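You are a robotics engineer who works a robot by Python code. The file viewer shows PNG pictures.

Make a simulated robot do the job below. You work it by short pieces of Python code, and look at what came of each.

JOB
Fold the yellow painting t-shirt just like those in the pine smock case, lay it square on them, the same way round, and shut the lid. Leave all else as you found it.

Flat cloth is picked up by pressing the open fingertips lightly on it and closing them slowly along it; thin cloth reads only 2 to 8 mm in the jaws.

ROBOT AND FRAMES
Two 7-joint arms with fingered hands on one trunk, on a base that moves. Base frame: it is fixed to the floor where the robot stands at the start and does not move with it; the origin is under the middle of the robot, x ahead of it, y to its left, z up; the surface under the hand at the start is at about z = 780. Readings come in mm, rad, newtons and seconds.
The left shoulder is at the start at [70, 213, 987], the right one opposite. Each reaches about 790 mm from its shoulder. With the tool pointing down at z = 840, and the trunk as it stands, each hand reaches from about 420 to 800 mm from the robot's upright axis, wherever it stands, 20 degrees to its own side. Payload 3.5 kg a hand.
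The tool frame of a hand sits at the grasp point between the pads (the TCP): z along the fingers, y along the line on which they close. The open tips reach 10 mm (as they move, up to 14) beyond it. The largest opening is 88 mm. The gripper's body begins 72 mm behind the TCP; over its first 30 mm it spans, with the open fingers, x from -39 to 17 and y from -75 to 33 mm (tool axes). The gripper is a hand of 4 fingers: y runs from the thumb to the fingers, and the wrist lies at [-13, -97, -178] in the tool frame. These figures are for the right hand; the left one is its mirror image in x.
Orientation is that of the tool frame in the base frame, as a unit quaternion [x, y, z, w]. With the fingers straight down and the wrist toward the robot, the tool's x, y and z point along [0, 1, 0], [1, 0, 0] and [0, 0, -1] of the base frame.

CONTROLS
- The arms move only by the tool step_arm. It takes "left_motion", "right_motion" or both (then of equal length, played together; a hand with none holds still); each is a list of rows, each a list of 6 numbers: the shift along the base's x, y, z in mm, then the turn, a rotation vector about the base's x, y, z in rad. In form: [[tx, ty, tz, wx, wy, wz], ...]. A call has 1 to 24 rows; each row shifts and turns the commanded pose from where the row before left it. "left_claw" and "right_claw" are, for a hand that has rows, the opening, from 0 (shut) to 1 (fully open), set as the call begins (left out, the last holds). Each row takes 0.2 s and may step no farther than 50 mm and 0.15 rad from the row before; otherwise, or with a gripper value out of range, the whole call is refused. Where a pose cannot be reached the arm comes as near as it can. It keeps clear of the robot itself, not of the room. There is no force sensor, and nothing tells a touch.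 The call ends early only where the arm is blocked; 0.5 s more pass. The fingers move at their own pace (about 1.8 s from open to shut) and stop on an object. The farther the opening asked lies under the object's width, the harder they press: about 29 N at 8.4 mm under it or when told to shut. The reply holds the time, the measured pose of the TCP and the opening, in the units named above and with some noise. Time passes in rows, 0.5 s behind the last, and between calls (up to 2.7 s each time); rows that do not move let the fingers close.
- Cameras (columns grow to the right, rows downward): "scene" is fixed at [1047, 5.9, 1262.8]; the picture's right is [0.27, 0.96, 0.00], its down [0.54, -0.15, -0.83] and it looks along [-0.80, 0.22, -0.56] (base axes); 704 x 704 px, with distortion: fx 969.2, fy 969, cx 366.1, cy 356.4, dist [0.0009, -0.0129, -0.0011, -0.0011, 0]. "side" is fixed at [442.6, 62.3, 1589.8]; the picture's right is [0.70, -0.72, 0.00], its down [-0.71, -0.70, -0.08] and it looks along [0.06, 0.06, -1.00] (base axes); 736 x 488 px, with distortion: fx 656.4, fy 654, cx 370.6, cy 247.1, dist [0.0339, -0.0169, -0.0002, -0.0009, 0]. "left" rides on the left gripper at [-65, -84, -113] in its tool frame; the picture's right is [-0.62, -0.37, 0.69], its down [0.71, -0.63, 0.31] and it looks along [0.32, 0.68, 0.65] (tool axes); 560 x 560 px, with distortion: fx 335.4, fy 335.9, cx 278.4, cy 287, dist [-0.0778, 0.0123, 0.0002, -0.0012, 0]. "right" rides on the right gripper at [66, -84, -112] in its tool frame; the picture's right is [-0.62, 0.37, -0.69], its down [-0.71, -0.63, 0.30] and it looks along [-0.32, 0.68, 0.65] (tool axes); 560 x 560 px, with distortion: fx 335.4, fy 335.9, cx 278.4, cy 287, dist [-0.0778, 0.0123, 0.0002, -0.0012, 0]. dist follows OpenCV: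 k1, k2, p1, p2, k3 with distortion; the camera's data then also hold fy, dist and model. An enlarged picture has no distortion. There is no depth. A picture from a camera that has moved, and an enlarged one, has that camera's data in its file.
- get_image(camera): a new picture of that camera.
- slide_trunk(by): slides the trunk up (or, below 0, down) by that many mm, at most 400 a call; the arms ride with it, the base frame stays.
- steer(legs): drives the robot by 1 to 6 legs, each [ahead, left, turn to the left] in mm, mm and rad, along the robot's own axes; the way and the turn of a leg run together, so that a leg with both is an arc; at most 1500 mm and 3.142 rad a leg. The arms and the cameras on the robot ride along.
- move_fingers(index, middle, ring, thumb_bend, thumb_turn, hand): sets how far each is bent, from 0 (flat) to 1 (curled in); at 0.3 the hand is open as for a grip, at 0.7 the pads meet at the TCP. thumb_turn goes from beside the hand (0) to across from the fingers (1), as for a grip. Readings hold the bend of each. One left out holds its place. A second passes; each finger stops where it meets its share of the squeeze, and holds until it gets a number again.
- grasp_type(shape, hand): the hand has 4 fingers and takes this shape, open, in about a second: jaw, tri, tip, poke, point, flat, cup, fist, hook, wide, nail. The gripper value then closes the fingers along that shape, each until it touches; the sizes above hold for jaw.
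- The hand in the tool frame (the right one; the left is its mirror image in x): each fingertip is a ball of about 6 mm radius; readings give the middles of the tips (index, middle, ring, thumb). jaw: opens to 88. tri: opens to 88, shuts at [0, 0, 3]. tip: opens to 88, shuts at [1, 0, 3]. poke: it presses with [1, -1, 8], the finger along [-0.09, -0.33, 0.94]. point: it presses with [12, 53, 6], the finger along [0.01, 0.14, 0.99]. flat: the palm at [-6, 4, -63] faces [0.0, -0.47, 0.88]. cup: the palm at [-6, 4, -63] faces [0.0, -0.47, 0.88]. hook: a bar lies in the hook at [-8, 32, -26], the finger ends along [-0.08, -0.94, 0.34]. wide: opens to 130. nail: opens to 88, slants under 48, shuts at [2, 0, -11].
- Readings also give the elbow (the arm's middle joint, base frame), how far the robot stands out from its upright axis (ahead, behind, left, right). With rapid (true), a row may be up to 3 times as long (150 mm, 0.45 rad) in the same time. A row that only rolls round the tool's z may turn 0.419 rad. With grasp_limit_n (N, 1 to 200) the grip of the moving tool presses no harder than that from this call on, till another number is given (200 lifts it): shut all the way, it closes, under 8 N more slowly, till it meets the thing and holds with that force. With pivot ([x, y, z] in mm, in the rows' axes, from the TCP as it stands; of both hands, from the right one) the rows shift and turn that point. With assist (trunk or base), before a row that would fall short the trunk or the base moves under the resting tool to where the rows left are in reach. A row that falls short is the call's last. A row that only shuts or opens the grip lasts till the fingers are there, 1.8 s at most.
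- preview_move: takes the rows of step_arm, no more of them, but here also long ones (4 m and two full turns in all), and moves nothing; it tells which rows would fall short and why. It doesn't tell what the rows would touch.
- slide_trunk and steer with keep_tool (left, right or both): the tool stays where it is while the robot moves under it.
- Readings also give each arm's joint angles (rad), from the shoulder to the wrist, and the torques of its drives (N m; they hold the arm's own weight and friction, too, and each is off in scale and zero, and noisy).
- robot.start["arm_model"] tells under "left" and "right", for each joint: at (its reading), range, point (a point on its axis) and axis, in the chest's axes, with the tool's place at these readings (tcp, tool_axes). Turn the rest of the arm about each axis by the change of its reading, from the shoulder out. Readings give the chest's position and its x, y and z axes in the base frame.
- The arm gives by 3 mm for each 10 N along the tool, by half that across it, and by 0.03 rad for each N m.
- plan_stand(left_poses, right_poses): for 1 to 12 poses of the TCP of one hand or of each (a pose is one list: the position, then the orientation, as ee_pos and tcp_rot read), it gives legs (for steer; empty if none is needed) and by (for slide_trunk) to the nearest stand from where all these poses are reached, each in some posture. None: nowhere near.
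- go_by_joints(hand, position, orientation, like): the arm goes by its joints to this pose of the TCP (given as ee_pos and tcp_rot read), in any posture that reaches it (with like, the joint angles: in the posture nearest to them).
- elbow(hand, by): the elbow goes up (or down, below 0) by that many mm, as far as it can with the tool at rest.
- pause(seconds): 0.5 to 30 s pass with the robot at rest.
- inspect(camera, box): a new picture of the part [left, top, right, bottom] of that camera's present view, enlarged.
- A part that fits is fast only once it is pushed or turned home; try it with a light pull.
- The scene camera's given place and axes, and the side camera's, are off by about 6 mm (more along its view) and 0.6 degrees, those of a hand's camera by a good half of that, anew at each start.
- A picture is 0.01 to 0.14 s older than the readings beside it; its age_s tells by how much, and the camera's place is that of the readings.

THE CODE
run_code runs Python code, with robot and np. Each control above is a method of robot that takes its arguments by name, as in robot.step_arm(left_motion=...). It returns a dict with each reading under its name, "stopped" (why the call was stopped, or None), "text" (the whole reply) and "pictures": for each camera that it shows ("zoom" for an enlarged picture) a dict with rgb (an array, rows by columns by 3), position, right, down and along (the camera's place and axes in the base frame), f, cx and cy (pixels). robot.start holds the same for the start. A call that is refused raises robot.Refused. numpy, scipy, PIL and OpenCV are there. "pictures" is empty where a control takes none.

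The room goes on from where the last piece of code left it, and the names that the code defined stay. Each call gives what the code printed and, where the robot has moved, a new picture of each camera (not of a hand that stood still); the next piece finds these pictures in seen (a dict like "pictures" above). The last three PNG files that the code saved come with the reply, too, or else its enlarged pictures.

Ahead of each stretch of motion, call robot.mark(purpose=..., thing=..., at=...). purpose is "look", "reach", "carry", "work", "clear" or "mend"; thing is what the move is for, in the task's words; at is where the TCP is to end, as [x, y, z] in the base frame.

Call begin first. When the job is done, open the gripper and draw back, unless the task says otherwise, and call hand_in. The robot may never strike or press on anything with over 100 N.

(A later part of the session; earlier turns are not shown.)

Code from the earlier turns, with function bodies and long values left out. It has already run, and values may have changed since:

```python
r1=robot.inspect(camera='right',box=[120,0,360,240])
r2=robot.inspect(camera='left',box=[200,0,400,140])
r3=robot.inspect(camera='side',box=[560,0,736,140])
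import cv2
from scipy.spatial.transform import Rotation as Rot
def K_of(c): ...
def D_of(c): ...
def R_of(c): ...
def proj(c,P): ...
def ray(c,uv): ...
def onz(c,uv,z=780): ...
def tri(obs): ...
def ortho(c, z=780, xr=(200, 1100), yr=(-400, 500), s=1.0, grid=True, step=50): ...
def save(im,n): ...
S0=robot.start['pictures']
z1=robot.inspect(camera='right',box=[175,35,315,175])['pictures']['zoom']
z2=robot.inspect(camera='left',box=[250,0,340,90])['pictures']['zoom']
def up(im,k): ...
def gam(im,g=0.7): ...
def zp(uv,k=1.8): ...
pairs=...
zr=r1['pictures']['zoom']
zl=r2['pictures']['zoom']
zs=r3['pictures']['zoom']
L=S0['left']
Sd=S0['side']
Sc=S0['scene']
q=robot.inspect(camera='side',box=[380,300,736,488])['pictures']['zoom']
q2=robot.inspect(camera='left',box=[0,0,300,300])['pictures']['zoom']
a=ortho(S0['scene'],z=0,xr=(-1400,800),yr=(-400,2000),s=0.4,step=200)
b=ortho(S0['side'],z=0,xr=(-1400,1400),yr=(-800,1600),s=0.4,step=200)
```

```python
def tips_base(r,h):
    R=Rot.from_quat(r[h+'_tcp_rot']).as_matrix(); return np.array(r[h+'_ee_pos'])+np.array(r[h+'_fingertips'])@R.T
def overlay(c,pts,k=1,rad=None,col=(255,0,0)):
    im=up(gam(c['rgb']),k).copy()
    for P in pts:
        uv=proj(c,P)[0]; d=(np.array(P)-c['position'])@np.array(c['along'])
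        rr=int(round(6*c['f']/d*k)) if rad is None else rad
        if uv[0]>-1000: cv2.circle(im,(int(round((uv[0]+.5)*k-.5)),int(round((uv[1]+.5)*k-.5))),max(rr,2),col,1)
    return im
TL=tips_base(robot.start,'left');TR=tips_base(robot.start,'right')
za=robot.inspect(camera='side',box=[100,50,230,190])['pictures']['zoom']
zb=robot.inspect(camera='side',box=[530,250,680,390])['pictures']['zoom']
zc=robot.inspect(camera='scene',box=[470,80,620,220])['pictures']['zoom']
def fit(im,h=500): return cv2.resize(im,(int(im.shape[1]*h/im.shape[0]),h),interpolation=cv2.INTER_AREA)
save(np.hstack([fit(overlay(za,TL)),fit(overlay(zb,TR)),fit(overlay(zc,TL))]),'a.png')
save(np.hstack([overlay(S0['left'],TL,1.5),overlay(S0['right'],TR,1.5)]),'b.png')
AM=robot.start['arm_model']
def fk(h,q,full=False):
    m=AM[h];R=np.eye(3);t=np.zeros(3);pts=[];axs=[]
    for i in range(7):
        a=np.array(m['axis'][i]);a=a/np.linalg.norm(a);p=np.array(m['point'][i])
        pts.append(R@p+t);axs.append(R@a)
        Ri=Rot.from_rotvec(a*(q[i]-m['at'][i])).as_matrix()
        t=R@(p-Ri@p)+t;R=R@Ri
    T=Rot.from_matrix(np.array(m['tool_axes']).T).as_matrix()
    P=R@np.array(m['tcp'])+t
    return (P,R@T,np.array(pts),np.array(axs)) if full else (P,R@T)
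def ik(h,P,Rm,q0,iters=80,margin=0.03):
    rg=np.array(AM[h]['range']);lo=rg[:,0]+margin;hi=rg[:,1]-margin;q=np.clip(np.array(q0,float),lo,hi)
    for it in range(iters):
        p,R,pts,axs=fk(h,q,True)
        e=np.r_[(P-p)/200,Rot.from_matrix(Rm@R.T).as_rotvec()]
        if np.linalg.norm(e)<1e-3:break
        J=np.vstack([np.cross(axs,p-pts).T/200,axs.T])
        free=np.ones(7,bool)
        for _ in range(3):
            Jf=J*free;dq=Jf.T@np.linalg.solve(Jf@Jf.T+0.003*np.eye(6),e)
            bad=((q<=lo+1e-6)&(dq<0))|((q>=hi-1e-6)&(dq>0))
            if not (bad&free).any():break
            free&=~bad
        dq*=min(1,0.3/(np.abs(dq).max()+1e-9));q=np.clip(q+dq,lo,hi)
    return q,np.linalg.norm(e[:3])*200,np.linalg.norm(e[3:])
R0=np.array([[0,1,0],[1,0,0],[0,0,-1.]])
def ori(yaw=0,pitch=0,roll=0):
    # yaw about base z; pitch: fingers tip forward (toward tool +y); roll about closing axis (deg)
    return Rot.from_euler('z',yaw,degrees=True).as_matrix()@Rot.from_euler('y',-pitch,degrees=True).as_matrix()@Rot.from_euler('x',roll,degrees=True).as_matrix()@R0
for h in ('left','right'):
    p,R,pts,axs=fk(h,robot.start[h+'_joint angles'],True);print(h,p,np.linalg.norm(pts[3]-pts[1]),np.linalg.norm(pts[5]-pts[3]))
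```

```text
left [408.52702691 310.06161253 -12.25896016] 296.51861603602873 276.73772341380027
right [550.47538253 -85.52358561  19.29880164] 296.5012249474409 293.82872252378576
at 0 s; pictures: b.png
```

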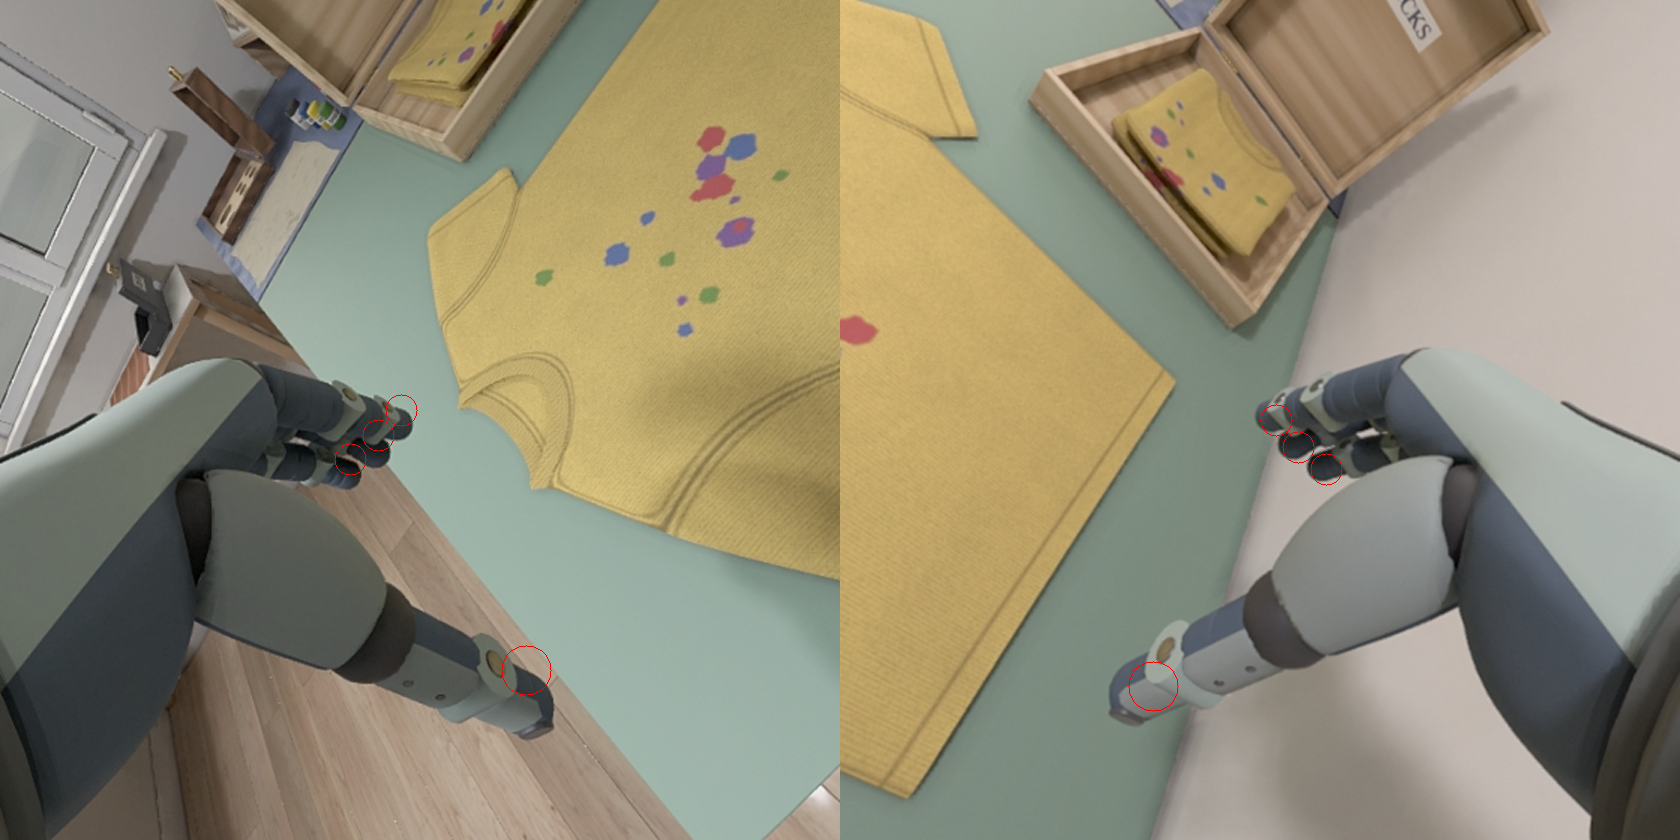

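View /workdir/runs/start0/a.png

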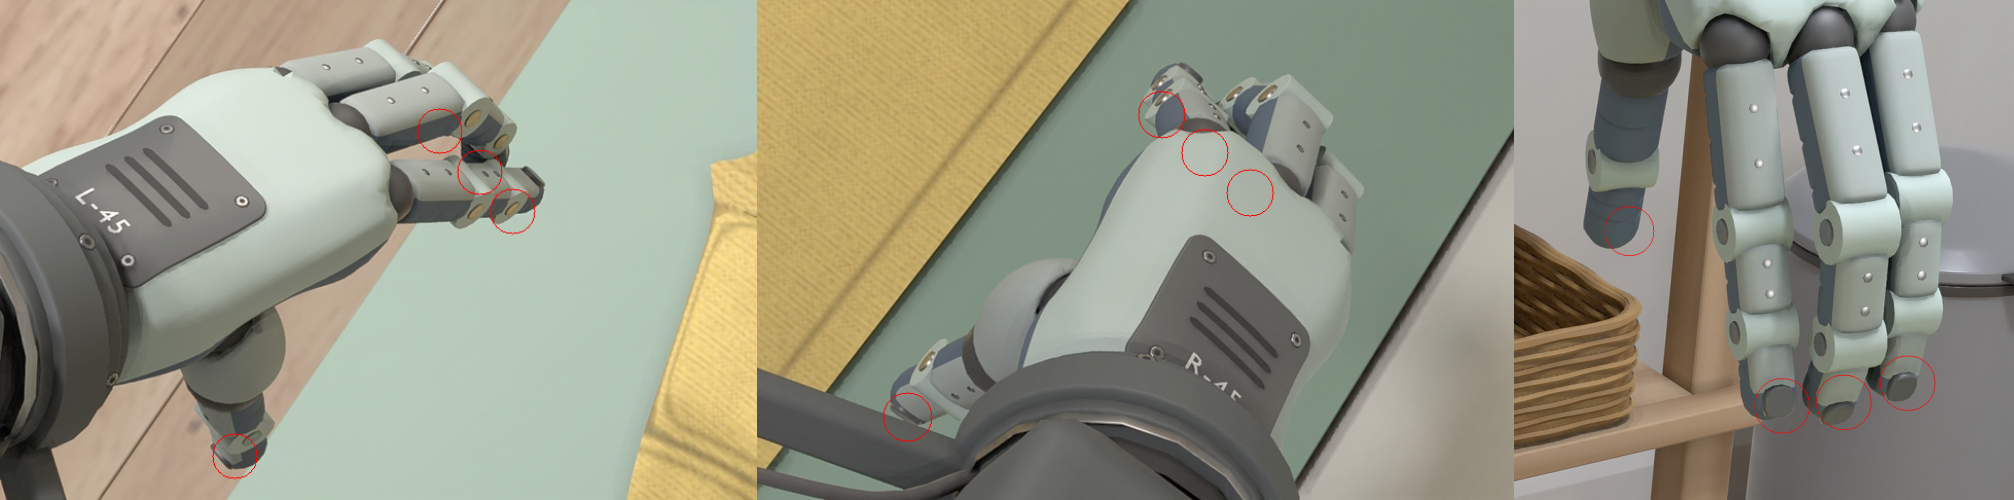

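```python
from scipy.optimize import least_squares
from scipy import ndimage as ndi
def spots(c,minpx=12):
    hsv=cv2.cvtColor(c['rgb'],cv2.COLOR_RGB2HSV).astype(int);H,Sa,V=hsv[...,0],hsv[...,1],hsv[...,2]
    out=[]
    for n,m in {'blue':(H>100)&(H<122)&(Sa>70)&(V>70),'green':(H>36)&(H<62)&(Sa>80)&(V>70),'red':((H>168)|(H<5))&(Sa>110)&(V>80)}.items():
        lab,k=ndi.label(m)
        for i in range(1,k+1):
            yy,xx=np.nonzero(lab==i)
            if minpx<len(yy)<3000: out.append((n,xx.mean(),yy.mean(),len(yy)))
    return out
def near(c,uv):
    s=spots(c);d=[np.hypot(a[1]-uv[0],a[2]-uv[1]) for a in s];i=int(np.argmin(d))
    return (s[i][1],s[i][2]) if d[i]<3 else uv
obs=[];pts0={}
def add(n,cam,c,uv,sig=0.7): obs.append((n,cam,c,np.array(uv,float),sig))
for n,(a,b,c) in {'green':((362.5,185),(399,85.5),(521,591)),'blueB':((411,169.5),(401,134),(434,558)),'blue_s':((457,219.5),(343,174.5),(416,472)),'green_t':((473,197),(360,185.5),(386,483)),'green_low':((520,117),(422,218),(282,525)),'blue2':((432,145.5),(421,151),(388,569.5))}.items():
    add(n,'left',L,near(L,a),.5);add(n,'side',Sd,near(Sd,b),.5);add(n,'scene',Sc,near(Sc,c),.7);pts0[n]=onz(L,a,782)
Rr=S0['right']
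def op(c,xy): return proj(c,[xy[0],xy[1],780])[0]
for n,d in {'hemF':{'side':(794,-89),'right':(786,-89)},'hemN':{'side':(462,-121),'right':(451,-120)},'pitF':{'side':(769,175),'right':(762,174),'left':(757,176)},
 'colF':{'side':(637,353),'left':(626,352)},'colN':{'side':(528,343),'left':(517,342)}}.items():
    for cam,xy in d.items(): add(n,cam,S0[cam],op(S0[cam],xy),1.0)
    pts0[n]=np.r_[list(d.values())[-1],782.]
add('pitN','side',Sd,op(Sd,(435,140)),1.2);add('pitN','scene',Sc,(314,411),2);pts0['pitN']=np.array([425,140,782.])
flat=list(pts0)
for k,(a,b) in pairs.items():
    if 'corner' in k or 'low' in k: continue
    add('m_'+k,'right',z1,zp(a),2);add('m_'+k,'left',z2,zp(b),3);pts0['m_'+k]=tri([(z1,zp(a)),(z2,zp(b))])[0]
add('m_blue2','side',zs,(553,38),3)
for n,o in {'rimNL':[('right',zr,(52,117)),('left',zl,(262,327))],'rimFL':[('right',zr,(283,55)),('left',zl,(100,262))],'baseNL':[('right',zr,(25,168)),('left',zl,(304,367))],'rimNR':[('right',zr,(365,495)),('side',zs,(693,405))],'baseNR':[('right',zr,(333,514)),('side',zs,(638,435))]}.items():
    for cam,c,uv in o: add(n,cam,c,uv,3)
    pts0[n]=tri([(c,uv) for _,c,uv in o])[0]
known=[('side',za,TL[0],(521*za['rgb'].shape[0]/500,192*za['rgb'].shape[0]/500),8),('side',za,TL[3],(238*za['rgb'].shape[0]/500,447*za['rgb'].shape[0]/500),8),
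 ('side',zb,TR[0],((1175-757)*zb['rgb'].shape[0]/500,88*zb['rgb'].shape[0]/500),8),('side',zb,TR[3],((915-757)*zb['rgb'].shape[0]/500,398*zb['rgb'].shape[0]/500),8),
 ('scene',zc,TL[0],((1768-1514)*zc['rgb'].shape[0]/500,396*zc['rgb'].shape[0]/500),8),('scene',zc,TL[1],((1833-1514)*zc['rgb'].shape[0]/500,400*zc['rgb'].shape[0]/500),8),('scene',zc,TL[3],((1611-1514)*zc['rgb'].shape[0]/500,224*zc['rgb'].shape[0]/500),8),
 ('left',L,TL[0],(396/1.5,424/1.5),4),('left',L,TL[1],(374/1.5,452/1.5),4),('left',L,TL[2],(345/1.5,475/1.5),4),
 ('right',Rr,TR[0],((1271-840)/1.5,416/1.5),4),('right',Rr,TR[1],((1294-840)/1.5,444/1.5),4),('right',Rr,TR[2],((1323-840)/1.5,467/1.5),4)]
cams=['left','right','side','scene'];names=list(pts0)
def corr(c,p):
    d=dict(c);R=R_of(c);d['position']=np.array(c['position'])+R.T@p[:3];Rn=Rot.from_rotvec(p[3:]).as_matrix()@R
    d['right'],d['down'],d['along']=Rn;return d
def res(x):
    P={c:x[6*i:6*i+6] for i,c in enumerate(cams)};X=x[25:].reshape(-1,3);r=[]
    for n,cam,c,uv,s in obs: r+=list((proj(corr(c,P[cam]),X[names.index(n)])[0]-uv)/s)
    for cam,c,Xk,uv,s in known: r+=list((proj(corr(c,P[cam]),Xk)[0]-uv)/s)
    for c in cams:
        k=0.6 if c in('left','right') else 1
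        r+=list(P[c][:3]/(np.array([4,4,7])*k))+list(P[c][3:]/(0.007*k))
    r+=[(X[names.index(n)][2]-x[24])/0.7 for n in flat]+[(x[24]-782)/3]
    r+=[(X[names.index(n)][2]-x[24]+2)/1.5 for n in('baseNL','baseNR')]
    return np.array(r)
x0=np.r_[np.zeros(24),782,np.concatenate([pts0[n] for n in names])]
sol=least_squares(res,x0,x_scale='jac');x=sol.x
CP={c:x[6*i:6*i+6] for i,c in enumerate(cams)};XP=dict(zip(names,x[25:].reshape(-1,3)))
np.set_printoptions(precision=3,suppress=True,linewidth=160)
print(sol.cost,len(sol.fun),x[24]);print(CP)
for n in names:print(n,XP[n].round(1))
```

```text
14.262853668116797 181 784.1970767131812
{'left': array([ 1.092, -4.157,  1.558, -0.005,  0.003,  0.002]), 'right': array([1.77 , 0.669, 2.908, 0.001, 0.002, 0.002]), 'side': array([-0.49 ,  1.251,  1.101,  0.007,  0.003, -0.004]), 'scene': array([-0.62 ,  0.905, -0.079,  0.001, -0.005, -0.   ])}
green [654.1 221.9 784.5]
blueB [610.4 177.3 784.3]
blue_s [523.  193.6 784.3]
green_t [528.5 168.2 784.2]
green_low [552.   84.9 784.2]
blue2 [612.  144.5 784.3]
hemF [782.8 -90.6 784.2]
hemN [ 453.1 -121.4  784.2]
pitF [759.4 170.3 783.8]
colF [628.8 347.3 784.1]
colN [520.5 337.6 784.1]
pitN [428.2 137.2 784.2]
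m_blue_s [1002.2  106.6  830.9]
m_green_t [978.2 101.8 830.6]
m_purp_s [989.1  90.8 828.5]
m_purp_red [932.9  85.7 828.3]
m_green_m [971.1  61.4 824.2]
m_purp_t [921.6  69.8 823.2]
m_blueB [985.4  23.7 822.7]
m_blue2 [953.  22. 824.]
rimNL [877.7 177.1 819.2]
rimFL [1191.2  194.7  819.8]
baseNL [874.9 176.  782.4]
rimNR [ 894.8 -100.2  816.4]
baseNR [ 893.1 -100.2  782.6]
at 0 s; pictures: none, as the robot has not moved
```

```python
H0=(XP['hemF']+XP['hemN'])[:2]/2; psi0=5.4
def frame(psi): 
    p=np.radians(psi); return np.array([-np.sin(p),np.cos(p)]),np.array([np.cos(p),np.sin(p)])
a0,b0=frame(psi0)
def st(p): d=np.array(p[:2])-H0; return round(d@a0,1),round(d@b0,1)
for n in flat: print(n,st(XP[n]))
def C(cam,c): return corr(c,CP[cam])
rng=np.random.default_rng(0)
def to_chest(stand,P,R):
    x,y,hd,tz=stand;Rz=Rot.from_euler('z',hd,degrees=True).as_matrix()
    return Rz.T@(np.array(P,float)-np.array([x,y,987+tz]))-np.array([2.7,0,0]),Rz.T@R
def from_chest(stand,p):
    x,y,hd,tz=stand;Rz=Rot.from_euler('z',hd,degrees=True).as_matrix()
    return (np.array(p)+np.array([2.7,0,0]))@Rz.T+np.array([x,y,987+tz])
def chain(h,stand,poses,q0=None,n=5,verbose=True):
    q=np.array(robot.start[h+'_joint angles'] if q0 is None else q0);out=[];worst=0
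    prev=None
    for P,R in poses:
        P=np.array(P,float)
        ks=[1] if prev is None else np.linspace(0,1,n+1)[1:]
        for k in ks:
            if prev is None: Pk,Rk=P,R
            else: Pk=prev[0]+(P-prev[0])*k;Rk=Rot.from_rotvec(Rot.from_matrix(R@prev[1].T).as_rotvec()*k).as_matrix()@prev[1]
            q,ep,er=ik(h,*to_chest(stand,Pk,Rk),q);worst=max(worst,ep+100*er)
        prev=(P,R);pts=fk(h,q,True)[2]
        if verbose: print(h,P.round(0),'err %.1f %.2f'%(ep,er),q.round(2),'elbow',from_chest(stand,pts[3]).round(0))
    return worst,q
PR=H0+30*a0+93*b0;PL=H0+398*a0+93*b0;print(PR,PL)
for stand in [(0,0,0,0),(0,0,0,100),(55,105,6,100),(55,105,6,170)]:
    print(stand)
    for h,P in(('right',PR),('left',PL)):
        chain(h,stand,[(np.r_[P,795],ori(5.4)),(np.r_[P+60*b0,1000],ori(5.4,30)),(np.r_[P+160*b0+25*a0,1155],ori(5.4,55)),(np.r_[P-200*b0+25*a0,810],ori(5.4,30))])
```

```text
green (np.float64(323.1), np.float64(66.8))
blueB (np.float64(282.7), np.float64(19.1))
blue_s (np.float64(307.2), np.float64(-66.3))
green_t (np.float64(281.3), np.float64(-63.3))
green_low (np.float64(196.3), np.float64(-47.7))
blue2 (np.float64(250.0), np.float64(17.7))
hemF (np.float64(-0.2), np.float64(165.6))
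hemN (np.float64(0.2), np.float64(-165.6))
pitF (np.float64(261.8), np.float64(166.9))
colF (np.float64(450.3), np.float64(53.5))
colN (np.float64(450.8), np.float64(-55.2))
pitN (np.float64(260.0), np.float64(-166.0))
[707.694 -67.372] [673.062 298.994]
(0, 0, 0, 0)
right [708. -67. 795.] err 0.0 0.00 [ 1.99 -0.2   0.15  0.88  0.15 -0.45  0.02] elbow [ 345. -151. 1080.]
right [ 767.  -62. 1000.] err 0.0 0.00 [ 2.26 -0.19  0.16  0.92  0.15 -0.16  0.03] elbow [ 312. -153. 1148.]
right [ 865.  -27. 1155.] err 52.0 0.03 [ 2.03 -0.33 -0.5   0.36 -0.   -0.09  0.57] elbow [ 336. -131. 1090.]
right [506. -61. 810.] err 0.0 0.00 [ 2.48 -0.37  0.48  2.26  0.75  0.84  0.79] elbow [ 257.  -94. 1185.]
left [673. 299. 795.] err 0.1 0.00 [ 2.08 -0.07 -0.56  1.2  -0.5  -0.2   0.34] elbow [ 340.  206. 1109.]
left [ 733.  305. 1000.] err 0.0 0.00 [ 2.34 -0.12 -0.6   1.22 -0.43  0.07  0.35] elbow [ 299.  193. 1175.]
left [ 830.  339. 1155.] err 11.6 0.01 [ 1.93  0.21  0.31  0.06 -0.   -0.27 -0.36] elbow [ 352.  265. 1063.]
left [472. 305. 810.] err 153.0 0.77 [ 1.63  0.58 -1.38  0.06 -1.44  0.63  0.76] elbow [301. 398. 996.]
(0, 0, 0, 100)
right [708. -67. 795.] err 0.0 0.00 [ 1.75 -0.21  0.11  0.76  0.15 -0.34  0.02] elbow [ 358. -148. 1110.]
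right [ 767.  -62. 1000.] err 0.0 0.00 [ 2.13 -0.2   0.15  1.03  0.15  0.08  0.05] elbow [ 330. -150. 1216.]
right [ 865.  -27. 1155.] err 38.3 0.03 [ 1.73 -0.26 -0.93  0.06  0.01 -0.15  0.94] elbow [ 360. -160. 1117.]
right [506. -61. 810.] err 116.8 0.83 [ 1.55 -0.37 -1.61  0.06 -1.25 -0.15  1.82] elbow [ 356. -133. 1083.]
left [673. 299. 795.] err 0.0 0.00 [ 1.86 -0.05 -0.52  1.12 -0.41 -0.06  0.33] elbow [ 361.  213. 1147.]
left [ 733.  305. 1000.] err 0.0 0.00 [ 2.19 -0.13 -0.56  1.32 -0.34  0.3   0.33] elbow [ 324.  190. 1239.]
left [ 830.  339. 1155.] err 0.0 0.00 [ 2.01  0.08 -0.54  0.61 -0.19  0.25  0.43] elbow [ 346.  250. 1189.]
left [472. 305. 810.] err 4.9 0.04 [ 1.63 -0.37 -1.    2.22 -1.44  1.41 -0.39] elbow [ 355.  128. 1090.]
(55, 105, 6, 100)
right [708. -67. 795.] err 0.0 0.00 [ 2.05  0.13  0.03  1.45  0.01  0.04 -0.12] elbow [ 422. -108. 1198.]
right [ 767.  -62. 1000.] err 0.0 0.00 [ 2.42  0.15  0.02  1.61 -0.02  0.36 -0.15] elbow [ 365. -120. 1287.]
right [ 865.  -27. 1155.] err 0.0 0.00 [ 2.31  0.08  0.09  1.14  0.    0.43 -0.12] elbow [ 386.  -97. 1264.]
right [506. -61. 810.] err 0.0 0.00 [ 1.98 -0.35 -0.33  2.45 -0.45  1.57  0.02] elbow [ 404.   21. 1175.]
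left [673. 299. 795.] err 0.0 0.00 [ 2.02 -0.36 -0.26  1.4  -0.19  0.02  0.39] elbow [ 375.  254. 1183.]
left [ 733.  305. 1000.] err 0.0 0.00 [ 2.39 -0.37 -0.17  1.57 -0.05  0.32  0.39] elbow [ 322.  243. 1271.]
left [ 830.  339. 1155.] err 0.0 0.00 [ 2.26 -0.26 -0.27  1.09  0.03  0.39  0.38] elbow [ 347.  280. 1250.]
left [472. 305. 810.] err 12.0 0.11 [ 1.95 -0.37  0.27  2.37  1.44  1.14  1.53] elbow [ 376.  237. 1164.]
(55, 105, 6, 170)
right [708. -67. 795.] err 0.0 0.00 [ 1.85  0.12  0.03  1.32 -0.01  0.11 -0.11] elbow [ 439. -103. 1211.]
right [ 767.  -62. 1000.] err 0.0 0.00 [ 2.25  0.14  0.01  1.6  -0.05  0.51 -0.15] elbow [ 395. -116. 1320.]
right [ 865.  -27. 1155.] err 0.0 0.00 [ 2.2   0.09  0.08  1.19 -0.02  0.59 -0.12] elbow [ 403.  -96. 1307.]
right [506. -61. 810.] err 0.0 0.00 [ 1.76 -0.16 -0.2   2.25 -0.34  1.64 -0.08] elbow [ 434.  -30. 1184.]
left [673. 299. 795.] err 0.2 0.00 [ 1.81 -0.35 -0.28  1.27 -0.13  0.08  0.41] elbow [ 389.  260. 1198.]
left [ 733.  305. 1000.] err 0.0 0.00 [ 2.23 -0.37 -0.16  1.55  0.03  0.46  0.41] elbow [ 348.  246. 1304.]
left [ 830.  339. 1155.] err 0.0 0.00 [ 2.16 -0.27 -0.25  1.14  0.1   0.54  0.41] elbow [ 362.  278. 1293.]
left [472. 305. 810.] err 0.0 0.00 [1.33 0.55 1.   2.17 1.35 1.72 0.26] elbow [ 340.  484. 1080.]
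at 0 s; pictures: none, as the robot has not moved
```

```python
def ik2(h,P,Rm,q0,iters=120,margin=0.03):
    # IK that also keeps away from the joint limits and from a stretched elbow
    rg=np.array(AM[h]['range']);lo=rg[:,0]+margin;hi=rg[:,1]-margin;q0=np.clip(np.array(q0,float),lo+1e-3,hi-1e-3)
    def f(q):
        p,R=fk(h,q)
        d=np.minimum(q-rg[:,0],rg[:,1]-q)
        return np.r_[(P-p)/2,Rot.from_matrix(Rm@R.T).as_rotvec()*100,np.maximum(0,0.35-d)*2,(q-q0)*0.3]
    s=least_squares(f,q0,bounds=(lo,hi),max_nfev=iters);p,R=fk(h,s.x)
    return s.x,np.linalg.norm(P-p),np.linalg.norm(Rot.from_matrix(Rm@R.T).as_rotvec())
ik=ik2
for stand in [(55,65,5.4,0),(55,65,5.4,80),(55,65,5.4,150)]:
    print(stand)
    for h,P in(('right',PR),('left',PL)):
        chain(h,stand,[(np.r_[P,795],ori(5.4)),(np.r_[P+60*b0,1000],ori(5.4,25)),(np.r_[P+160*b0+25*a0,1155],ori(5.4,50)),(np.r_[P-200*b0+25*a0,810],ori(5.4,25))],n=3)
```

```text
(55, 65, 5.4, 0)
right [708. -67. 795.] err 0.0 0.00 [ 2.28  0.05  0.1   1.5   0.11 -0.14 -0.06] elbow [ 387. -130. 1158.]
right [ 767.  -62. 1000.] err 0.0 0.00 [ 2.56  0.05  0.11  1.43  0.11 -0.05 -0.07] elbow [ 332. -136. 1217.]
right [ 865.  -27. 1155.] err 0.0 0.00 [ 2.32 -0.03  0.12  0.75  0.11 -0.05 -0.07] elbow [ 379. -107. 1167.]
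right [506. -61. 810.] err 24.5 0.06 [2.1  0.54 1.   2.48 1.44 0.9  0.44] elbow [ 393. -249. 1109.]
left [673. 299. 795.] err 0.0 0.00 [ 2.28 -0.1  -0.04  1.5  -0.05 -0.14  0.11] elbow [ 347.  277. 1158.]
left [ 733.  305. 1000.] err 0.0 0.00 [ 2.56 -0.05  0.03  1.43  0.03 -0.05  0.05] elbow [ 291.  285. 1218.]
left [ 830.  339. 1155.] err 0.0 0.00 [ 2.32 -0.   -0.01  0.77 -0.   -0.04  0.01] elbow [ 338.  304. 1169.]
left [472. 305. 810.] err 27.4 0.07 [ 2.51 -0.37 -0.34  2.48 -0.55  0.91 -0.06] elbow [ 299.  203. 1197.]
(55, 65, 5.4, 80)
right [708. -67. 795.] err 0.0 0.00 [ 2.09  0.04  0.09  1.45  0.09  0.   -0.06] elbow [ 415. -126. 1189.]
right [ 767.  -62. 1000.] err 0.0 0.00 [ 2.44  0.05  0.1   1.52  0.09  0.16 -0.06] elbow [ 358. -134. 1273.]
right [ 865.  -27. 1155.] err 0.0 0.00 [ 2.3  -0.02  0.12  1.    0.1   0.21 -0.05] elbow [ 382. -110. 1243.]
right [506. -61. 810.] err 2.8 0.02 [ 2.02 -0.37  0.26  2.45  1.44  1.14  1.57] elbow [ 391.   -3. 1160.]
left [673. 299. 795.] err 0.0 0.00 [ 2.09 -0.1  -0.04  1.44 -0.03 -0.    0.1 ] elbow [ 375.  281. 1189.]
left [ 733.  305. 1000.] err 0.0 0.00 [ 2.44 -0.05  0.03  1.51  0.04  0.16  0.05] elbow [ 318.  287. 1274.]
left [ 830.  339. 1155.] err 0.0 0.00 [ 2.31 -0.   -0.01  1.01 -0.    0.22  0.01] elbow [ 342.  304. 1245.]
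left [472. 305. 810.] err 0.0 0.00 [ 2.21 -0.   -0.    2.48 -0.01  1.35 -0.  ] elbow [ 357.  306. 1221.]
(55, 65, 5.4, 150)
right [708. -67. 795.] err 0.0 0.00 [ 1.9   0.04  0.09  1.34  0.07  0.08 -0.06] elbow [ 433. -122. 1205.]
right [ 767.  -62. 1000.] err 0.0 0.00 [ 2.29  0.05  0.09  1.53  0.07  0.32 -0.06] elbow [ 385. -130. 1311.]
right [ 865.  -27. 1155.] err 0.0 0.00 [ 2.22 -0.01  0.12  1.1   0.1   0.39 -0.05] elbow [ 395. -110. 1294.]
right [506. -61. 810.] err 0.0 0.00 [ 1.82  0.38  0.43  2.3   0.41  1.48 -0.16] elbow [ 430. -211. 1180.]
left [673. 299. 795.] err 0.0 0.00 [ 1.9  -0.1  -0.05  1.33 -0.01  0.08  0.11] elbow [ 394.  283. 1205.]
left [ 733.  305. 1000.] err 0.0 0.00 [ 2.29 -0.05  0.04  1.53  0.05  0.31  0.05] elbow [ 345.  289. 1312.]
left [ 830.  339. 1155.] err 0.0 0.00 [ 2.23 -0.01 -0.01  1.1  -0.    0.39  0.01] elbow [ 355.  305. 1295.]
left [472. 305. 810.] err 0.0 0.00 [1.93 0.   0.   2.31 0.   1.46 0.  ] elbow [ 390.  310. 1214.]
at 0 s; pictures: none, as the robot has not moved
```

```python
from scipy.interpolate import PchipInterpolator
from scipy.spatial.transform import RotationSpline, Slerp
last=robot.start; cmd={}
def meas(h,r=None):
    r=r or last; return np.array(r[h+'_ee_pos'],float),Rot.from_quat(r[h+'_tcp_rot']).as_matrix()
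def sync(hs=('left','right')):
    for h in hs: cmd[h]=meas(h)
def show(r=None,hs=('left','right')):
    r=r or last
    print('t',r['time_s'],'stopped',r['stopped'],'base',r['robot x, y, heading'],'chest z',r['chest position'][2])
    for h in hs:
        p,R=meas(h,r);e=Rot.from_matrix(R@cmd[h][1].T).as_rotvec()
        print(' ',h,p,'lag',(p-cmd[h][0]).round(1),e.round(3),'open',r[h+'_opening'],'elbow',r[h+'_elbow'],'q',np.round(r[h+'_joint angles'],2))
def plan(paths,step=35,rstep=0.11,n=None,ease=True,start=None):
    # paths: {hand:[(pos,R),...]} same number of waypoints; smooth curve through them from the commanded pose
    start=start or cmd
    W={h:[start[h]]+[(np.array(p,float),R) for p,R in w] for h,w in paths.items()}
    m=len(next(iter(W.values())))
    seg=[max(max(np.linalg.norm(w[i+1][0]-w[i][0])/step,np.linalg.norm(Rot.from_matrix(w[i+1][1]@w[i][1].T).as_rotvec())/rstep,1e-3) for w in W.values()) for i in range(m-1)]
    T=np.r_[0,np.cumsum(seg)]
    if n is None: n=int(np.ceil(T[-1]))+(2 if ease else 0)
    wts=np.ones(n)
    if ease and n>=6: wts[:2]=[0.35,0.75];wts[-2:]=[0.7,0.3]
    elif ease and n>=3: wts[0]=0.6;wts[-1]=0.5
    tt=np.clip(np.cumsum(wts)/wts.sum()*T[-1],0,T[-1])
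    rows={};poses={}
    for h,w in W.items():
        P=np.array([x[0] for x in w])
        Pt=PchipInterpolator(T,P)(tt) if m>2 else P[0]+np.outer(tt/T[-1],P[1]-P[0])
        Rt=Slerp(T,Rot.from_matrix(np.array([x[1] for x in w])))(tt).as_matrix()
        pp,Rp=w[0];rr=[]
        for p,R in zip(Pt,Rt):
            rr.append([float(v) for v in np.r_[p-pp,Rot.from_matrix(R@Rp.T).as_rotvec()]]);pp,Rp=p,R
        rows[h]=rr;poses[h]=list(zip(Pt,Rt))
    return rows,poses
def play(rows,poses,claw=None,quiet=False,**kw):
    global last
    n=len(next(iter(rows.values())))
    for i in range(0,n,24):
        args={h+'_motion':r[i:i+24] for h,r in rows.items()}
        if claw is not None and i==0:
            for h in rows:
                c=claw[h] if isinstance(claw,dict) else claw
                if c is not None: args[h+'_claw']=float(c)
        last=robot.step_arm(**args,**kw)
        for h in rows: cmd[h]=poses[h][min(i+24,n)-1]
        if last['stopped']:
            print('STOPPED',last['stopped']);print(last['text']);break
    if not quiet: show(hs=tuple(rows))
    return last
def go(paths,claw=None,quiet=False,step=35,rstep=0.11,n=None,ease=True,**kw):
    return play(*plan(paths,step,rstep,n,ease),claw=claw,quiet=quiet,**kw)
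def preview(paths,start=None):
    args={}
    for h,w in paths.items():
        pp,Rp=(start or cmd)[h];rr=[]
        for p,R in w:
            p=np.array(p,float);rr.append([float(v) for v in np.r_[p-pp,Rot.from_matrix(R@Rp.T).as_rotvec()]]);pp,Rp=p,R
        args[h+'_motion']=rr
    print(robot.preview_move(**args)['text'])
robot.mark(purpose='reach',thing='yellow t-shirt',at=[float(PR[0]),float(PR[1]),795.])
last=robot.steer(legs=[[58,62,0.094]]);sync();show()
last=robot.slide_trunk(by=140,keep_tool='both');sync();show()
print(last['text'])
preview({h:[(np.r_[P,850],ori(5.4)),(np.r_[P,795],ori(5.4)),(np.r_[P+60*b0,1000],ori(5.4,25)),(np.r_[P+165*b0+25*a0,1160],ori(5.4,50)),(np.r_[P-200*b0+25*a0,810],ori(5.4,25))] for h,P in(('right',PR),('left',PL))})
```

```text
t 1.7 stopped None base [53.1, 60.7, 0.089] chest z 987.1
  left [434.3 410.3 972.4] lag [0. 0. 0.] [0. 0. 0.] open 87.5 elbow [176.0, 219.9, 1266.0] q [ 2.96 -0.32 -0.87  2.2  -0.84 -0.35 -0.19]
  right [ 613.3   30.1 1005.4] lag [0. 0. 0.] [0. 0. 0.] open 87.5 elbow [250.5, -93.0, 1255.5] q [ 2.84 -0.1   0.31  1.62  0.23 -0.58  0.14]
t 4.5 stopped None base [53.1, 60.7, 0.089] chest z 1127.1
  left [434.  410.1 970.8] lag [0. 0. 0.] [0. 0. 0.] open 87.5 elbow [259.8, 265.8, 1376.6] q [ 2.65 -0.17 -0.79  2.39 -0.78  0.15 -0.41]
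  right [ 613.9   29.9 1003.1] lag [0. 0. 0.] [0. 0. 0.] open 87.5 elbow [303.4, -78.0, 1366.3] q [ 2.63 -0.14  0.31  1.82  0.23 -0.17  0.22]
time_s: 4.5
left_ee_pos: [434.0, 410.1, 970.8]
left_tcp_rot: [0.673, 0.74, -0.001, 0.0]
left_opening: 87.5
left_shape: jaw
left_bend: [0.3, 0.3, 0.3, 0.3, 0.97]
left_fingertips: [[-5.2, 48.7, 2.4], [8.9, 50.0, 2.7], [23.4, 50.3, -0.2], [-0.3, -50.0, 0.8]]
left_joint angles: [2.648, -0.173, -0.789, 2.389, -0.78, 0.148, -0.408]
left_joint torques: [7.08, -1.46, -2.55, -2.93, -0.43, 0.24, 0.05]
left_elbow: [259.8, 265.8, 1376.6]
right_ee_pos: [613.9, 29.9, 1003.1]
right_tcp_rot: [0.673, 0.74, -0.001, 0.0]
right_opening: 87.5
right_shape: jaw
right_bend: [0.3, 0.3, 0.3, 0.3, 0.97]
right_fingertips: [[4.9, 49.3, 2.4], [-9.5, 49.9, 3.1], [-23.2, 49.6, -0.5], [-0.4, -50.2, 1.0]]
right_joint angles: [2.632, -0.14, 0.307, 1.824, 0.229, -0.166, 0.215]
right_joint torques: [11.76, 3.1, 0.35, -4.81, 0.13, 0.36, 0.0]
right_elbow: [303.4, -78.0, 1366.3]
trunk travel left (down, up): [-690.0, 150.0]
robot x, y, heading: [53.1, 60.7, 0.089]
stands out: [619.0, 265.0, 377.0, 272.0]
chest position: [56.5, 63.7, 1127.1]
chest axes: [[0.9955, 0.0946, -0.0028], [-0.0946, 0.9955, -0.0006], [0.0028, 0.0009, 1.0]]
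every row is in reach
left fingertips at the last pose, as now bent (base frame): [[517.0, 304.0, 831.0], [517.0, 318.0, 831.0], [515.0, 332.0, 834.0], [427.0, 301.0, 790.0]]
right fingertips at the last pose, as now bent (base frame): [[550.0, -53.0, 830.0], [552.0, -67.0, 830.0], [552.0, -81.0, 833.0], [461.0, -66.0, 789.0]]
at 4 s; pictures: scene, right, left, side
```

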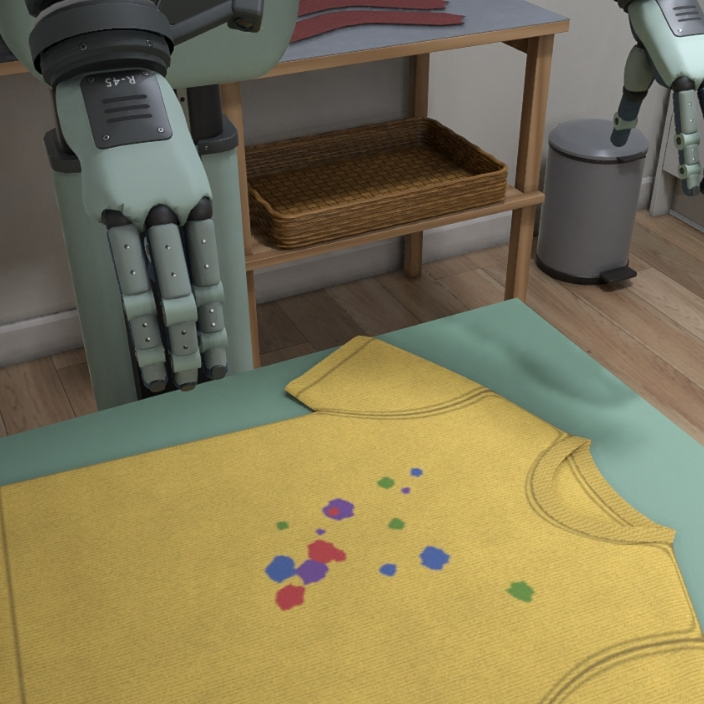

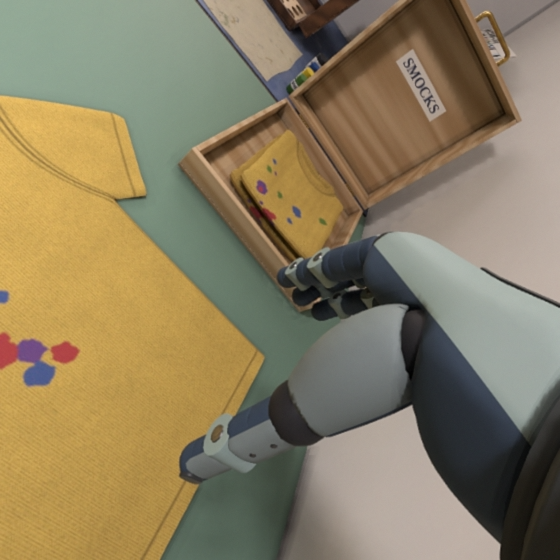

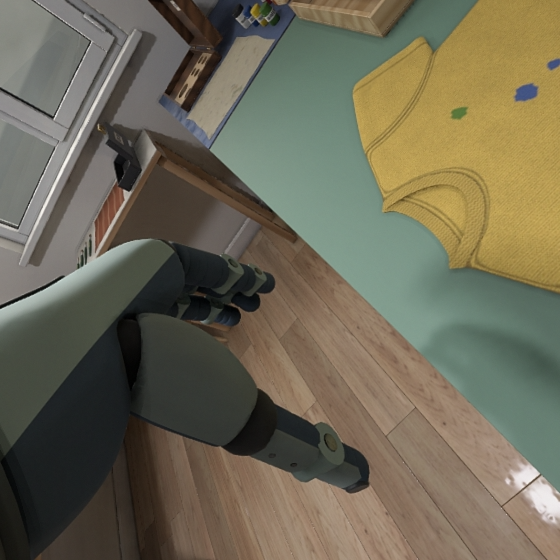

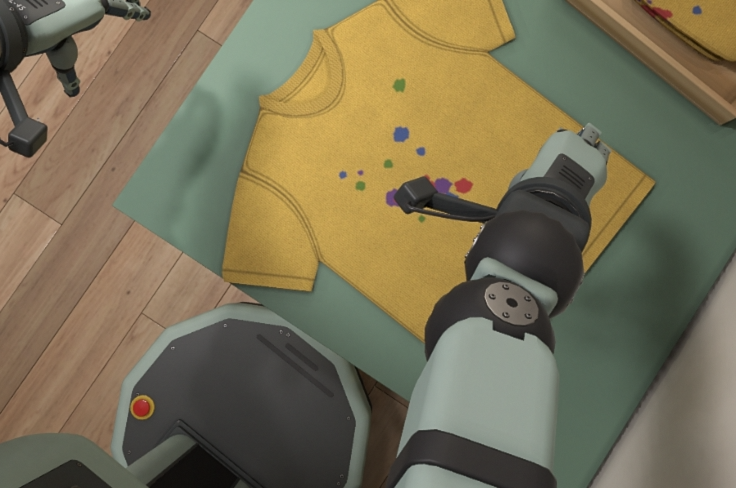

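```python
S1=dict(seen)
zlid=robot.inspect(camera='right',box=[270,0,540,240])['pictures']['zoom']
zh=robot.inspect(camera='right',box=[450,0,540,90])['pictures']['zoom']
zcase=robot.inspect(camera='right',box=[170,90,390,310])['pictures']['zoom']
save(np.hstack([fit(gam(zlid['rgb']),700),fit(gam(zh['rgb']),700)]),'lid.png')
robot.mark(purpose='reach',thing='yellow t-shirt, far fold line at hem and shoulder',at=[float(PR[0]),float(PR[1]),795.])
go({'right':[(np.r_[PR-8*b0+10*a0,900],ori(5.4)),(np.r_[PR,835],ori(5.4))],'left':[(np.r_[PL-25*b0+10*a0,895],ori(5.4)),(np.r_[PL,835],ori(5.4))]},claw=0.68,step=40)
print(last['left_fingertips'],last['right_fingertips'],last['right_bend'])
```

```text
t 7.5 stopped None base [53.1, 60.7, 0.089] chest z 1127.1
  right [706.4 -69.1 838. ] lag [-1.3 -1.7  3. ] [0.    0.    0.001] open 63.2 elbow [414.9, -126.2, 1239.7] q [ 2.06  0.03  0.08  1.45  0.07  0.04 -0.04]
  left [673.1 298.8 837.8] lag [ 0.  -0.2  2.8] [-0.     0.003  0.002] open 59.9 elbow [377.6, 254.0, 1236.9] q [ 2.05 -0.18 -0.17  1.44 -0.14  0.03  0.21]
[[-5.2, 35.7, 3.7], [9.0, 36.2, 2.6], [23.7, 36.7, -0.7], [-0.4, -36.4, 2.8]] [[4.8, 35.1, 3.8], [-9.4, 36.0, 2.7], [-22.7, 37.5, 0.0], [-0.8, -35.9, 3.0]] [0.43, 0.43, 0.43, 0.41, 0.99]
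at 8 s; pictures: scene, right, left, side, lid.png
```

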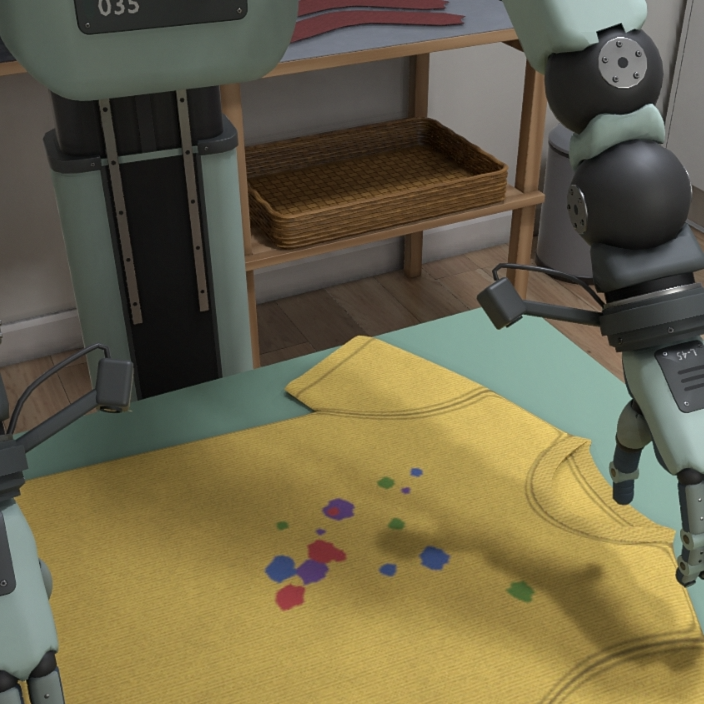

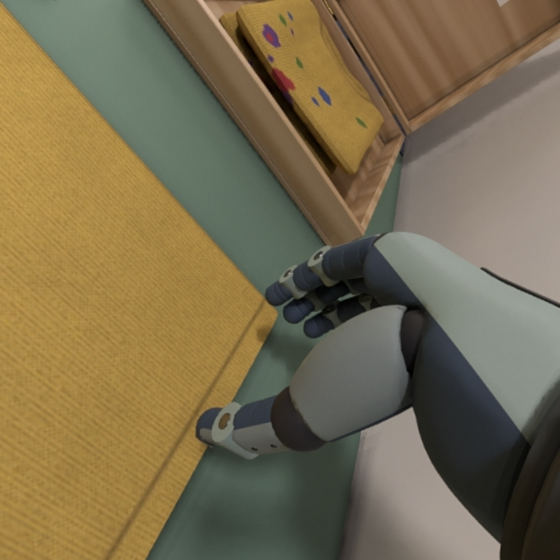

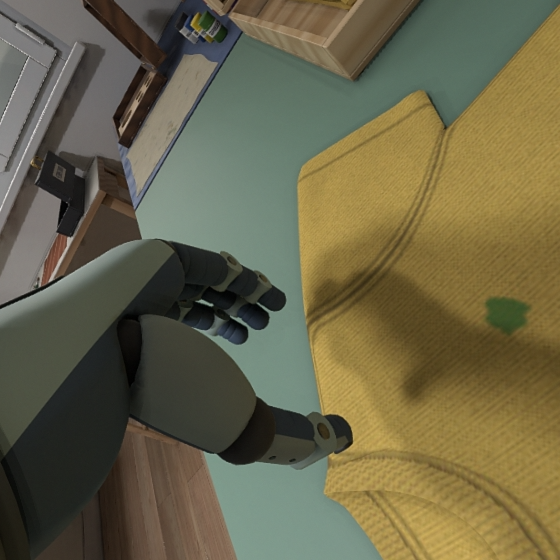

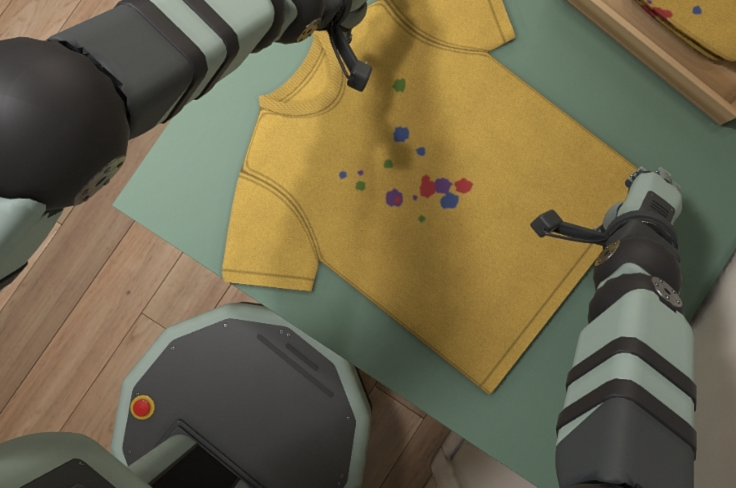

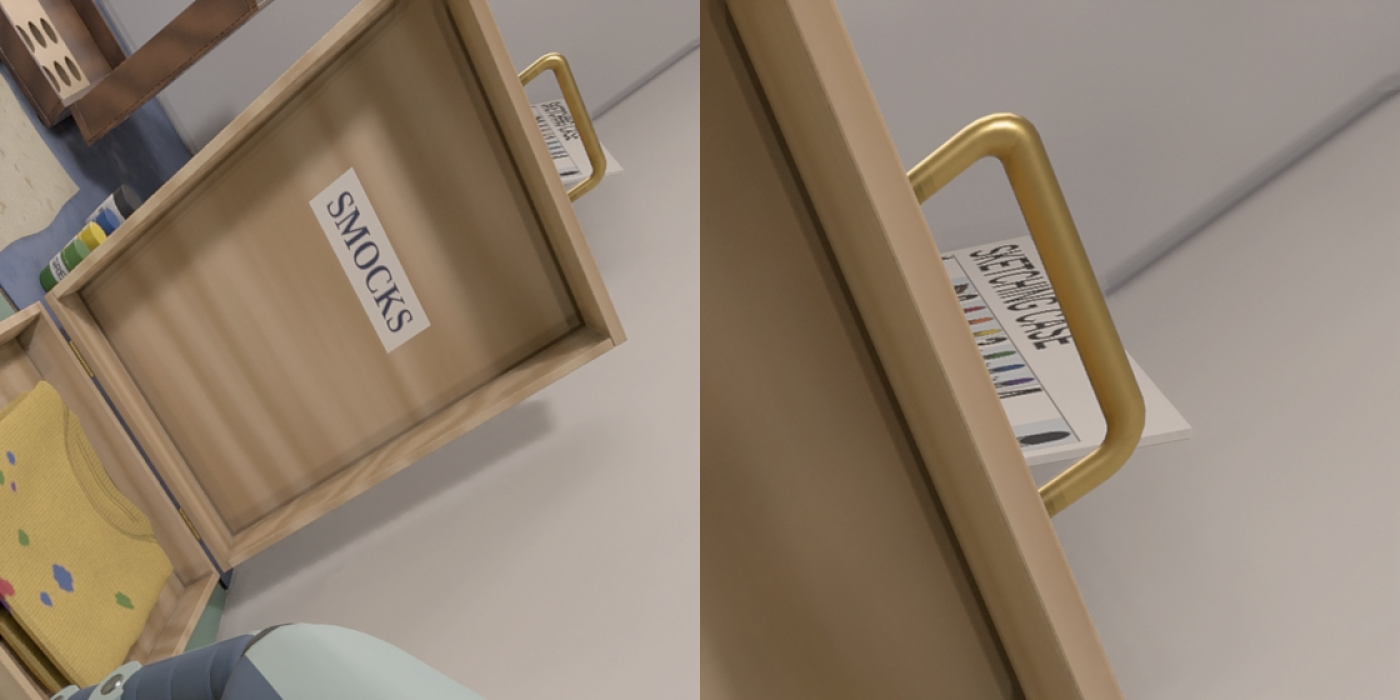

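```python
S2=dict(seen);sync()
g0=near(L,(362.5,185));g1=near(S1['left'],(459,113));g2=near(S2['left'],(507,314))
print(g0,g1,g2)
for nm,f in(('raw',lambda n,c:c),('corr',C)):
    print(nm,'green',*tri([(f('left',L),g0),(f('left',S1['left']),g1),(f('left',S2['left']),g2)]))
    print(nm,'hemF',*tri([(f('right',Rr),(223.3,253.5)),(f('right',S1['right']),(264.5,356)),(f('right',S2['right']),(278.5,314.5))]))
    print(nm,'baseNL',*tri([(f('left',zl),(304,367)),(f('left',S1['left']),(385,37)),(f('left',S2['left']),(353,79))]))
ims=[]
for h,P in(('left',PL),('right',PR)):
    c=C(h,S2[h]);im=ortho(c,z=783,xr=(int(P[0])-110,int(P[0])+110),yr=(int(P[1])-110,int(P[1])+110),s=3,step=20)
    for T in tips_base(last,h):
        cv2.circle(im,(int((int(P[1])+110-T[1])*3),int((int(P[0])+110-T[0])*3)),18,(255,0,0),2)
    ims.append(gam(im))
save(np.hstack(ims),'o.png')
```

```text
(np.float64(362.015625), np.float64(184.46875)) (np.float64(458.66990291262135), np.float64(112.47572815533981)) (np.float64(505.96735582154514), np.float64(312.544069640914))
raw green [649.293 223.552 782.942] [2.3, 1.0, 1.5]
raw hemF [779.67  -86.892 786.471] [0.4, 0.8, 1.1]
raw baseNL [856.407 180.221 788.655] [2.1, 1.7, 3.6]
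corr green [653.099 220.295 785.482] [1.7, 0.7, 1.2]
corr hemF [781.647 -89.119 784.938] [0.5, 0.8, 1.2]
corr baseNL [861.545 176.481 790.595] [1.5, 1.1, 2.5]
at 8 s; pictures: o.png
```

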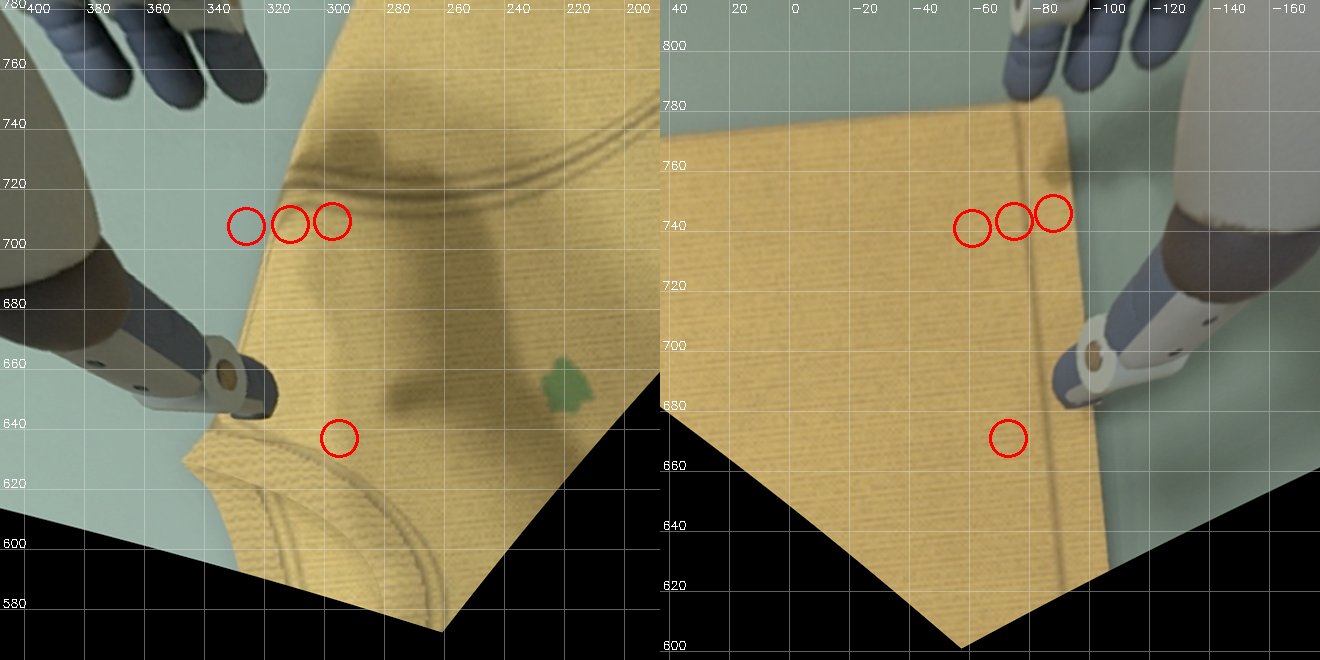

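```python
def force(h,r,r0):
    q=r[h+'_joint angles'];p,R,pts,axs=fk(h,q,True)
    J=np.cross(axs,(p-pts)/1000.)
    dt=np.array(r[h+'_joint torques'])-np.array(r0[h+'_joint torques'])
    return (-np.linalg.lstsq(J,dt,rcond=None)[0]).round(1)
PL=PL-4*a0
go({'right':[(np.r_[PR,798],ori(5.4))],'left':[(np.r_[PL,798],ori(5.4))]},step=12)
rA=last
go({'right':[(np.r_[PR,792],ori(5.4))],'left':[(np.r_[PL,792],ori(5.4))]},n=2)
for h in('left','right'):print(h,force(h,last,rA),last[h+'_fingertips'],last[h+'_bend'],tips_base(last,h)[:,2]-6)
```

```text
t 9.2 stopped None base [53.1, 60.7, 0.089] chest z 1127.1
  right [708.3 -68.1 797.9] lag [ 0.6 -0.7 -0.1] [0.    0.    0.001] open 63.2 elbow [426.4, -121.6, 1207.5] q [ 1.95  0.02  0.07  1.37  0.06  0.08 -0.04]
  left [672.8 294.5 797.1] lag [-0.6 -0.5 -0.9] [-0.     0.003  0.002] open 59.9 elbow [387.6, 258.2, 1204.9] q [ 1.94 -0.18 -0.16  1.37 -0.11  0.08  0.21]
t 10.1 stopped None base [53.1, 60.7, 0.089] chest z 1127.1
  right [709.  -65.3 792.4] lag [1.3 2.1 0.4] [-0.001 -0.001  0.001] open 59.3 elbow [427.5, -119.2, 1202.2] q [ 1.93  0.02  0.08  1.36  0.07  0.08 -0.03]
  left [671.  294.6 791.3] lag [-2.4 -0.4 -0.7] [-0.     0.003  0.001] open 60.0 elbow [389.8, 259.9, 1199.8] q [ 1.92 -0.18 -0.16  1.36 -0.11  0.08  0.21]
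left [-1.1 -0.8  1.3] [[-5.2, 35.7, 3.7], [9.0, 36.2, 2.6], [23.7, 36.7, -0.7], [-0.4, -36.4, 2.8]] [0.43, 0.43, 0.43, 0.43, 0.99] [781.498 782.599 785.9   782.603]
right [1.5 0.5 1.1] [[5.2, 34.6, 4.7], [-8.9, 35.3, 2.9], [-22.7, 33.0, 0.1], [0.0, -34.1, 3.3]] [0.44, 0.44, 0.45, 0.43, 0.99] [781.739 783.561 786.378 783.054]
at 10 s; pictures: scene, right, left, side
```

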